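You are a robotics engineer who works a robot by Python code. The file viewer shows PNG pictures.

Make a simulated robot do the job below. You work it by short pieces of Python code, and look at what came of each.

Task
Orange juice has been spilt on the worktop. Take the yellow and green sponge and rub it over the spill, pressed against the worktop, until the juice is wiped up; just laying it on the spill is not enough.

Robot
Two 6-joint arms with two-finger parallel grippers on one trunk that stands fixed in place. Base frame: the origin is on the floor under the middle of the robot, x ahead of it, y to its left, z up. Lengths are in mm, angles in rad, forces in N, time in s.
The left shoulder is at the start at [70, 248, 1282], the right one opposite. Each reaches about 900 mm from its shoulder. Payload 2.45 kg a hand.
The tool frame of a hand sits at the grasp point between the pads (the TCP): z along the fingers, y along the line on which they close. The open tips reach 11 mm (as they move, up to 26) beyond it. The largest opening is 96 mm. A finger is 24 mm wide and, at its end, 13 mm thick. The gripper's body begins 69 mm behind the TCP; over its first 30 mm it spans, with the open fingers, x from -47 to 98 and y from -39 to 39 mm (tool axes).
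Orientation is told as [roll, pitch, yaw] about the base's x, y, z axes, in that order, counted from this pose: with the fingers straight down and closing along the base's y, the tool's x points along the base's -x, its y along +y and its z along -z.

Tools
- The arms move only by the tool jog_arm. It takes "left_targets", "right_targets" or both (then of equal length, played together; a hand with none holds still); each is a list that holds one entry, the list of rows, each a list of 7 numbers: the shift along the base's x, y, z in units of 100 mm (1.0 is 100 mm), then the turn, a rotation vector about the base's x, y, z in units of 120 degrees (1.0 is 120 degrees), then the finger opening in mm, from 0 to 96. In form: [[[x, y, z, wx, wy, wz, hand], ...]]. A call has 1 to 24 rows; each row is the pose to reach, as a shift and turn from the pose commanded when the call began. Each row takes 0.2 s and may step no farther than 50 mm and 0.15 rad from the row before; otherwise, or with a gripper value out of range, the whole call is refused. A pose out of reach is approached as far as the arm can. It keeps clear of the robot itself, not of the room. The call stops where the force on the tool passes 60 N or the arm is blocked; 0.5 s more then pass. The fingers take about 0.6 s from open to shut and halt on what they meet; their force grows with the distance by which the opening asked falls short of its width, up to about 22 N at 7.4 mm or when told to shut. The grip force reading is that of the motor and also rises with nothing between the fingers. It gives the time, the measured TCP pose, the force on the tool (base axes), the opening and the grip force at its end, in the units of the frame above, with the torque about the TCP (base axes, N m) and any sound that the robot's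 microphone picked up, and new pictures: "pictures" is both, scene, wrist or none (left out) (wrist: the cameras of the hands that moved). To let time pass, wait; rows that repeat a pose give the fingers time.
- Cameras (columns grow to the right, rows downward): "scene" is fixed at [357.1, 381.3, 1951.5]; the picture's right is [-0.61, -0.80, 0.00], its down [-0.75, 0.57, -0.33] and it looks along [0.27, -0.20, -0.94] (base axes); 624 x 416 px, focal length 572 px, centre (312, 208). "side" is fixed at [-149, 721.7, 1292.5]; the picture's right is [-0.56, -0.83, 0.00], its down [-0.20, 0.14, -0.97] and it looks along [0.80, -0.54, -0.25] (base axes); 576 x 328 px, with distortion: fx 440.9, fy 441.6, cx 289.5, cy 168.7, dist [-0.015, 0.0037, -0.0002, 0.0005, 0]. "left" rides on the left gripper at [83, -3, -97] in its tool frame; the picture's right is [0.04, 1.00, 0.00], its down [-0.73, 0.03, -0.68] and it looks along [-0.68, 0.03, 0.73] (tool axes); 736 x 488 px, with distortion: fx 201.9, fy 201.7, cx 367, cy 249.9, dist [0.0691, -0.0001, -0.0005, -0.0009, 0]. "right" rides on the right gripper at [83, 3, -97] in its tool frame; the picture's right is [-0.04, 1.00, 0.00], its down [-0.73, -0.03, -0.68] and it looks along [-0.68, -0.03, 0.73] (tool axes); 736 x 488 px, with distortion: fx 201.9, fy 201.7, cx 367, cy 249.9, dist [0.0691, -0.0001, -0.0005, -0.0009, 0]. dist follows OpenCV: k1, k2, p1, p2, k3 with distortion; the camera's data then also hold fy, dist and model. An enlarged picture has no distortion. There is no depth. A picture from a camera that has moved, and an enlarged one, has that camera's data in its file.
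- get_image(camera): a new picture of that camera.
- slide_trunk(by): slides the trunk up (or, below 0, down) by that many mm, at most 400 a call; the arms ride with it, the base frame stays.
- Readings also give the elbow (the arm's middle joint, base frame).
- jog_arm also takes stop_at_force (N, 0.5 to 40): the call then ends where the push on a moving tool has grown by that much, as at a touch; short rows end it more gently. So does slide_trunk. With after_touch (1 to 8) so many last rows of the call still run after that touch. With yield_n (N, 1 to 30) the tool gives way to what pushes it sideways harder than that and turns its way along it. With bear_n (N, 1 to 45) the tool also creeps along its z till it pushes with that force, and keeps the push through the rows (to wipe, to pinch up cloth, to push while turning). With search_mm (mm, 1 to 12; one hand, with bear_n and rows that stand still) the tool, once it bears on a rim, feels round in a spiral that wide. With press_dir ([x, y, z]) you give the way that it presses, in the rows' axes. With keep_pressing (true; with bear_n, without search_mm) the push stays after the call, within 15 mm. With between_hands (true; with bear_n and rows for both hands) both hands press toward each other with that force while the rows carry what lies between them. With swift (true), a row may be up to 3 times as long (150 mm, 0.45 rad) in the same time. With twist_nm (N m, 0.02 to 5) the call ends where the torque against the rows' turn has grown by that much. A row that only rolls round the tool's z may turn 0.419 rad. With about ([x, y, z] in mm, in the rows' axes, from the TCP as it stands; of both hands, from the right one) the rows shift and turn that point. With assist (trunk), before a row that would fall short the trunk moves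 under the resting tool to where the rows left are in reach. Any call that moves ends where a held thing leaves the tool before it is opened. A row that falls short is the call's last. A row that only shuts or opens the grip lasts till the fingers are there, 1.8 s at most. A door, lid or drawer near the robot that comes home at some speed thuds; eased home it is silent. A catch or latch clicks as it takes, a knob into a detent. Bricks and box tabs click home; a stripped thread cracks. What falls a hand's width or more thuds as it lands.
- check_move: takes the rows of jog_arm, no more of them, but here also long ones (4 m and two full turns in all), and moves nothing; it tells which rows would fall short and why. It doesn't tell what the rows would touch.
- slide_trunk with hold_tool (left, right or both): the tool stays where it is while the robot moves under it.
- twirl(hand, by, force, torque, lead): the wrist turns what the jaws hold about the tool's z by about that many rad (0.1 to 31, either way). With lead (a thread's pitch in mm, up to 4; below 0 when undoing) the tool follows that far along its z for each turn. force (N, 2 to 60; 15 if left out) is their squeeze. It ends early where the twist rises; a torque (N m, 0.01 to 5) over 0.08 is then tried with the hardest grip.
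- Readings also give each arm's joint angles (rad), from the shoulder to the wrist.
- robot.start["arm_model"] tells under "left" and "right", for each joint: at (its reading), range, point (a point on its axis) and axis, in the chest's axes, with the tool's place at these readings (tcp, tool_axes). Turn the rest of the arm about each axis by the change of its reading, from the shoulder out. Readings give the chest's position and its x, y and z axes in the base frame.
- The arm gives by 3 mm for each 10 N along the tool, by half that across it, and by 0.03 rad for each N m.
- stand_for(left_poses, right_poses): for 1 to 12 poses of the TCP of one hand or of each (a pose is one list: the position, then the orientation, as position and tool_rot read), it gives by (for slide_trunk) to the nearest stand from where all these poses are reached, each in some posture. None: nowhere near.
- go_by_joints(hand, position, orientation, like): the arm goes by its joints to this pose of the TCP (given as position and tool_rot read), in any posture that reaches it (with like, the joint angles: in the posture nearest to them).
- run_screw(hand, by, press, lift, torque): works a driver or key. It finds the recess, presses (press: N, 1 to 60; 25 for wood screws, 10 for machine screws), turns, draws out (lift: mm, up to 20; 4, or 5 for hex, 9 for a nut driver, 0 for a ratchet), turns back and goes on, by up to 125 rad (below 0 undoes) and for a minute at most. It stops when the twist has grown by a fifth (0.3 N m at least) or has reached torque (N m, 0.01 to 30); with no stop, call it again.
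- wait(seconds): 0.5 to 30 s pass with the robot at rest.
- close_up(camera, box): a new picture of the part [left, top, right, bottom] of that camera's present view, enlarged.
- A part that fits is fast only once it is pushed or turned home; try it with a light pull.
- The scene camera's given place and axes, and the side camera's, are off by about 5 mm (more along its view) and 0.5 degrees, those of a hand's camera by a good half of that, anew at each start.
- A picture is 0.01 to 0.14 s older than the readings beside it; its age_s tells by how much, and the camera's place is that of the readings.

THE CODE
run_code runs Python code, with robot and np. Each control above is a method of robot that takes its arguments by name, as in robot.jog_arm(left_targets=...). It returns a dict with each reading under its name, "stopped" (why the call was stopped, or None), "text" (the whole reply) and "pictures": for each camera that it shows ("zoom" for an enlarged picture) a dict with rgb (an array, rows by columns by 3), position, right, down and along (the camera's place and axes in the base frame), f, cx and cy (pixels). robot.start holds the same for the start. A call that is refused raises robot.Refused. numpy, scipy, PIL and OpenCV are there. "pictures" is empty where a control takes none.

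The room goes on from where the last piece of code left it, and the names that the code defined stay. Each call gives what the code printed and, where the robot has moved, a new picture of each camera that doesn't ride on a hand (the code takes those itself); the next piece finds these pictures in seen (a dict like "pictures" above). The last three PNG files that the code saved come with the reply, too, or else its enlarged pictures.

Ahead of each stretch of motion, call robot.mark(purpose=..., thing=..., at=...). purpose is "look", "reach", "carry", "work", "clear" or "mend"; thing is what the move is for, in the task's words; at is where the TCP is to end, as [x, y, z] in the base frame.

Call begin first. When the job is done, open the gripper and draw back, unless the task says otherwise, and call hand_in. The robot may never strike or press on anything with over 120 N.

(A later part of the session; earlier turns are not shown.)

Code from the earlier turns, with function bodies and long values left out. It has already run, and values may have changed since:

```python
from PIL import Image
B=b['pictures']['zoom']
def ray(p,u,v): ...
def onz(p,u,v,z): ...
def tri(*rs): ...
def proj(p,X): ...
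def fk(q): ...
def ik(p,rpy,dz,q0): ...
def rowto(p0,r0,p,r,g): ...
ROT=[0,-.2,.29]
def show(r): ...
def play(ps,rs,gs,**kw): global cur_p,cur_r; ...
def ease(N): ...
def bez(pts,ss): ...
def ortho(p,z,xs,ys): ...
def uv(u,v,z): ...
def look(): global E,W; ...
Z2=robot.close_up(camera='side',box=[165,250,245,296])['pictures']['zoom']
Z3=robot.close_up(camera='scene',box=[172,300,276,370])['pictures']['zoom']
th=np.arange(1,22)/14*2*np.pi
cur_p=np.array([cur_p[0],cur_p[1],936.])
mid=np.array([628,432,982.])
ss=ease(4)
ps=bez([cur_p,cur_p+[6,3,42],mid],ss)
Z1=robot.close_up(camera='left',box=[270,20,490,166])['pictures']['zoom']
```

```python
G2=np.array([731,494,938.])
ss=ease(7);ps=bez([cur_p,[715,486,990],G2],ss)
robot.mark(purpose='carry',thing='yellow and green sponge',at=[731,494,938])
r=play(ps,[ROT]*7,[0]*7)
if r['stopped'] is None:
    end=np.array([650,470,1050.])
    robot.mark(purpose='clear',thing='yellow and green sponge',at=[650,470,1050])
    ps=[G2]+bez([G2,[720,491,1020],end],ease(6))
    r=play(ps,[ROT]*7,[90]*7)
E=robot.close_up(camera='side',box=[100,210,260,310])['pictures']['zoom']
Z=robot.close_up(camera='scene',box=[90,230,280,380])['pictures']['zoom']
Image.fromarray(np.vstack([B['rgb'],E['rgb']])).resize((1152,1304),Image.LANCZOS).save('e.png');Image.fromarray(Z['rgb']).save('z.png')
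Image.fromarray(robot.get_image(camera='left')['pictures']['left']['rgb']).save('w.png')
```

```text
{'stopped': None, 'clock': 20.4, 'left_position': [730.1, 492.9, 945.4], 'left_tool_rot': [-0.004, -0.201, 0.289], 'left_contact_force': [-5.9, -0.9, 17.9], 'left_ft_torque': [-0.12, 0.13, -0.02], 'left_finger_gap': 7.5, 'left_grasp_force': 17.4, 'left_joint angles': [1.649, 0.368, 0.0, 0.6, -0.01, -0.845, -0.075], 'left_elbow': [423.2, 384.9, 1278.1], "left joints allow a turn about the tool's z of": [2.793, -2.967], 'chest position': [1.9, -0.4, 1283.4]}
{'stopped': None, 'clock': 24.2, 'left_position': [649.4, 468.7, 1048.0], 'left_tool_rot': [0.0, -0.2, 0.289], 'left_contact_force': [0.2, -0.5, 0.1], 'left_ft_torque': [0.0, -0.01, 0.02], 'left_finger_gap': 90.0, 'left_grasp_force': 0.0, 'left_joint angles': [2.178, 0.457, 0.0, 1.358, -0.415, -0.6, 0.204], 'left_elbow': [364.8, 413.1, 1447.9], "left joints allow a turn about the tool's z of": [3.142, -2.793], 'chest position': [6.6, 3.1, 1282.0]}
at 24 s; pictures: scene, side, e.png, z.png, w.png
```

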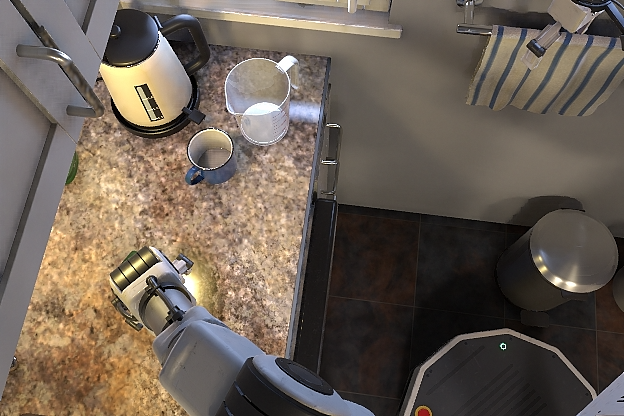

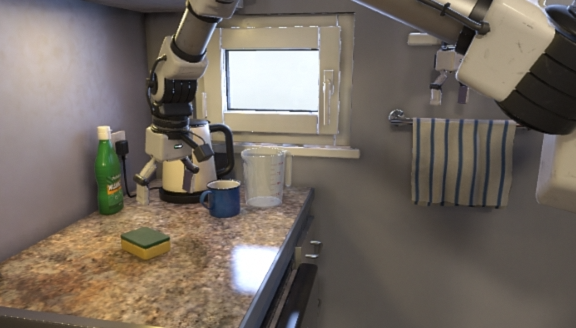

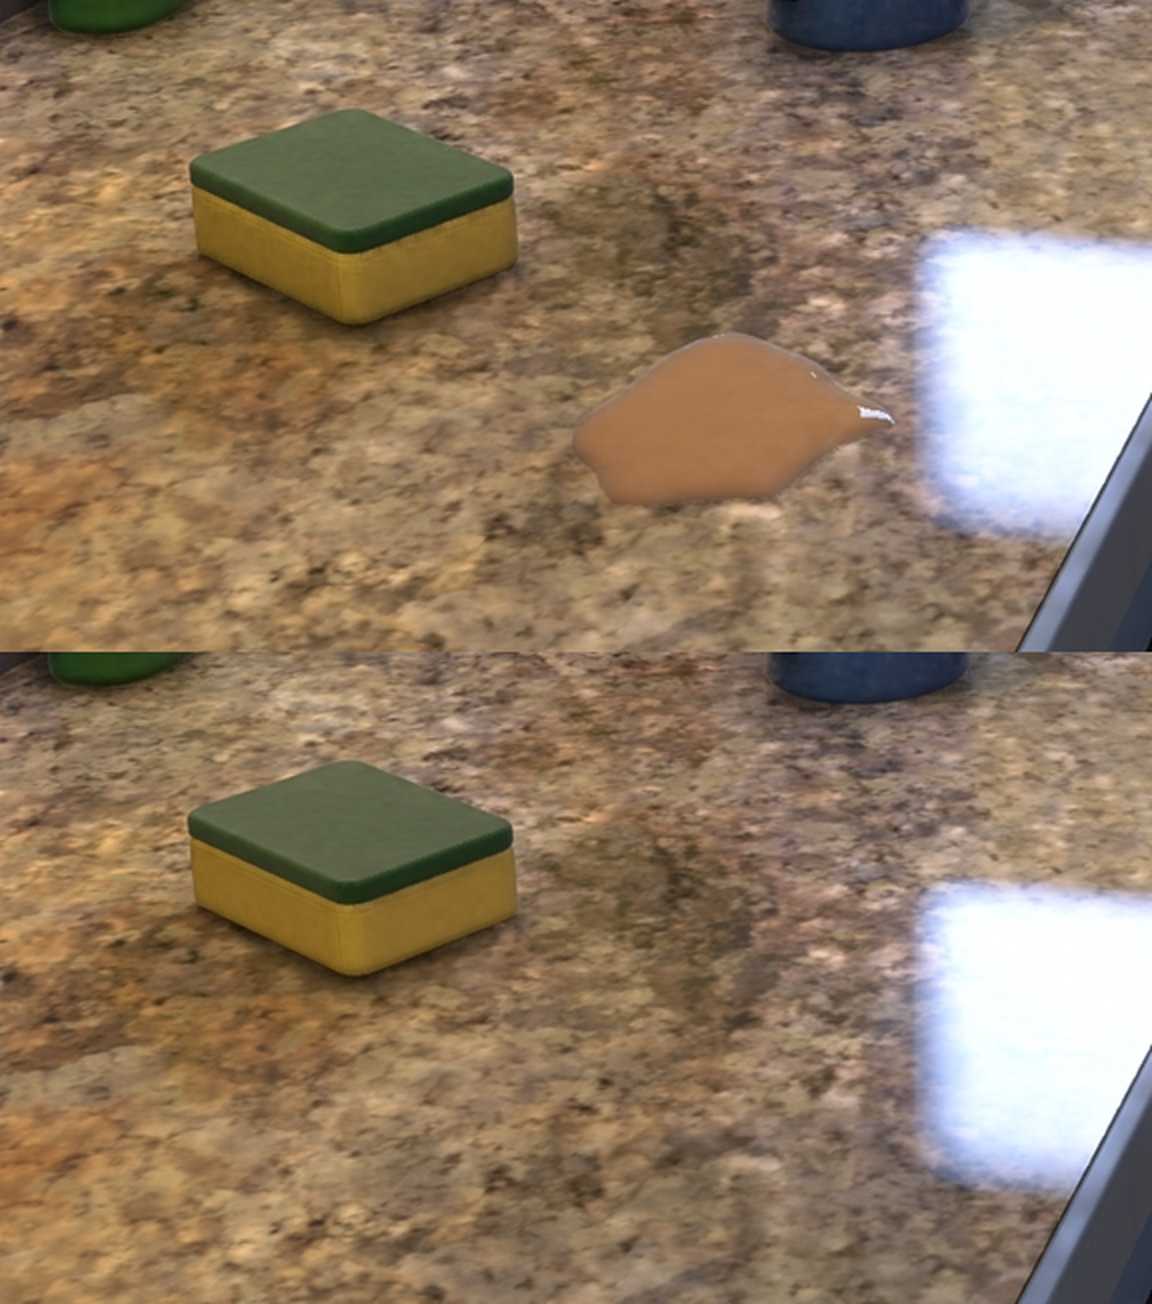

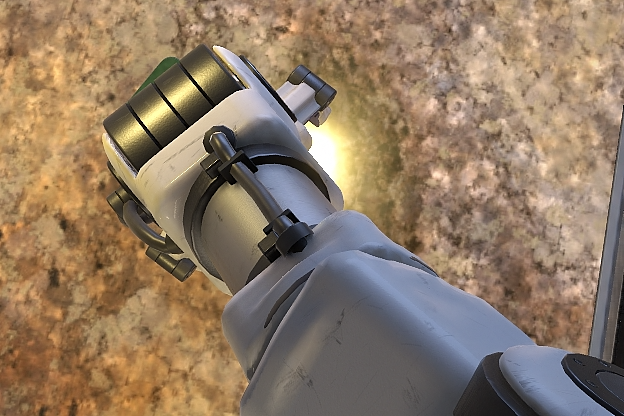

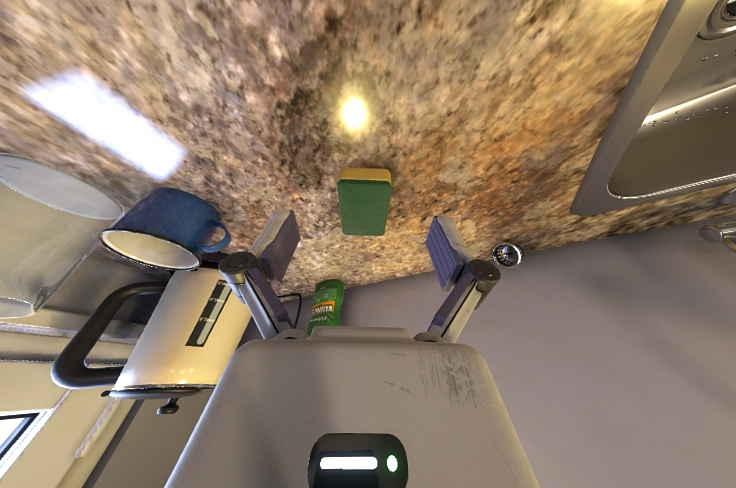

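Request:
hand_in()

```text
Handed in.
```

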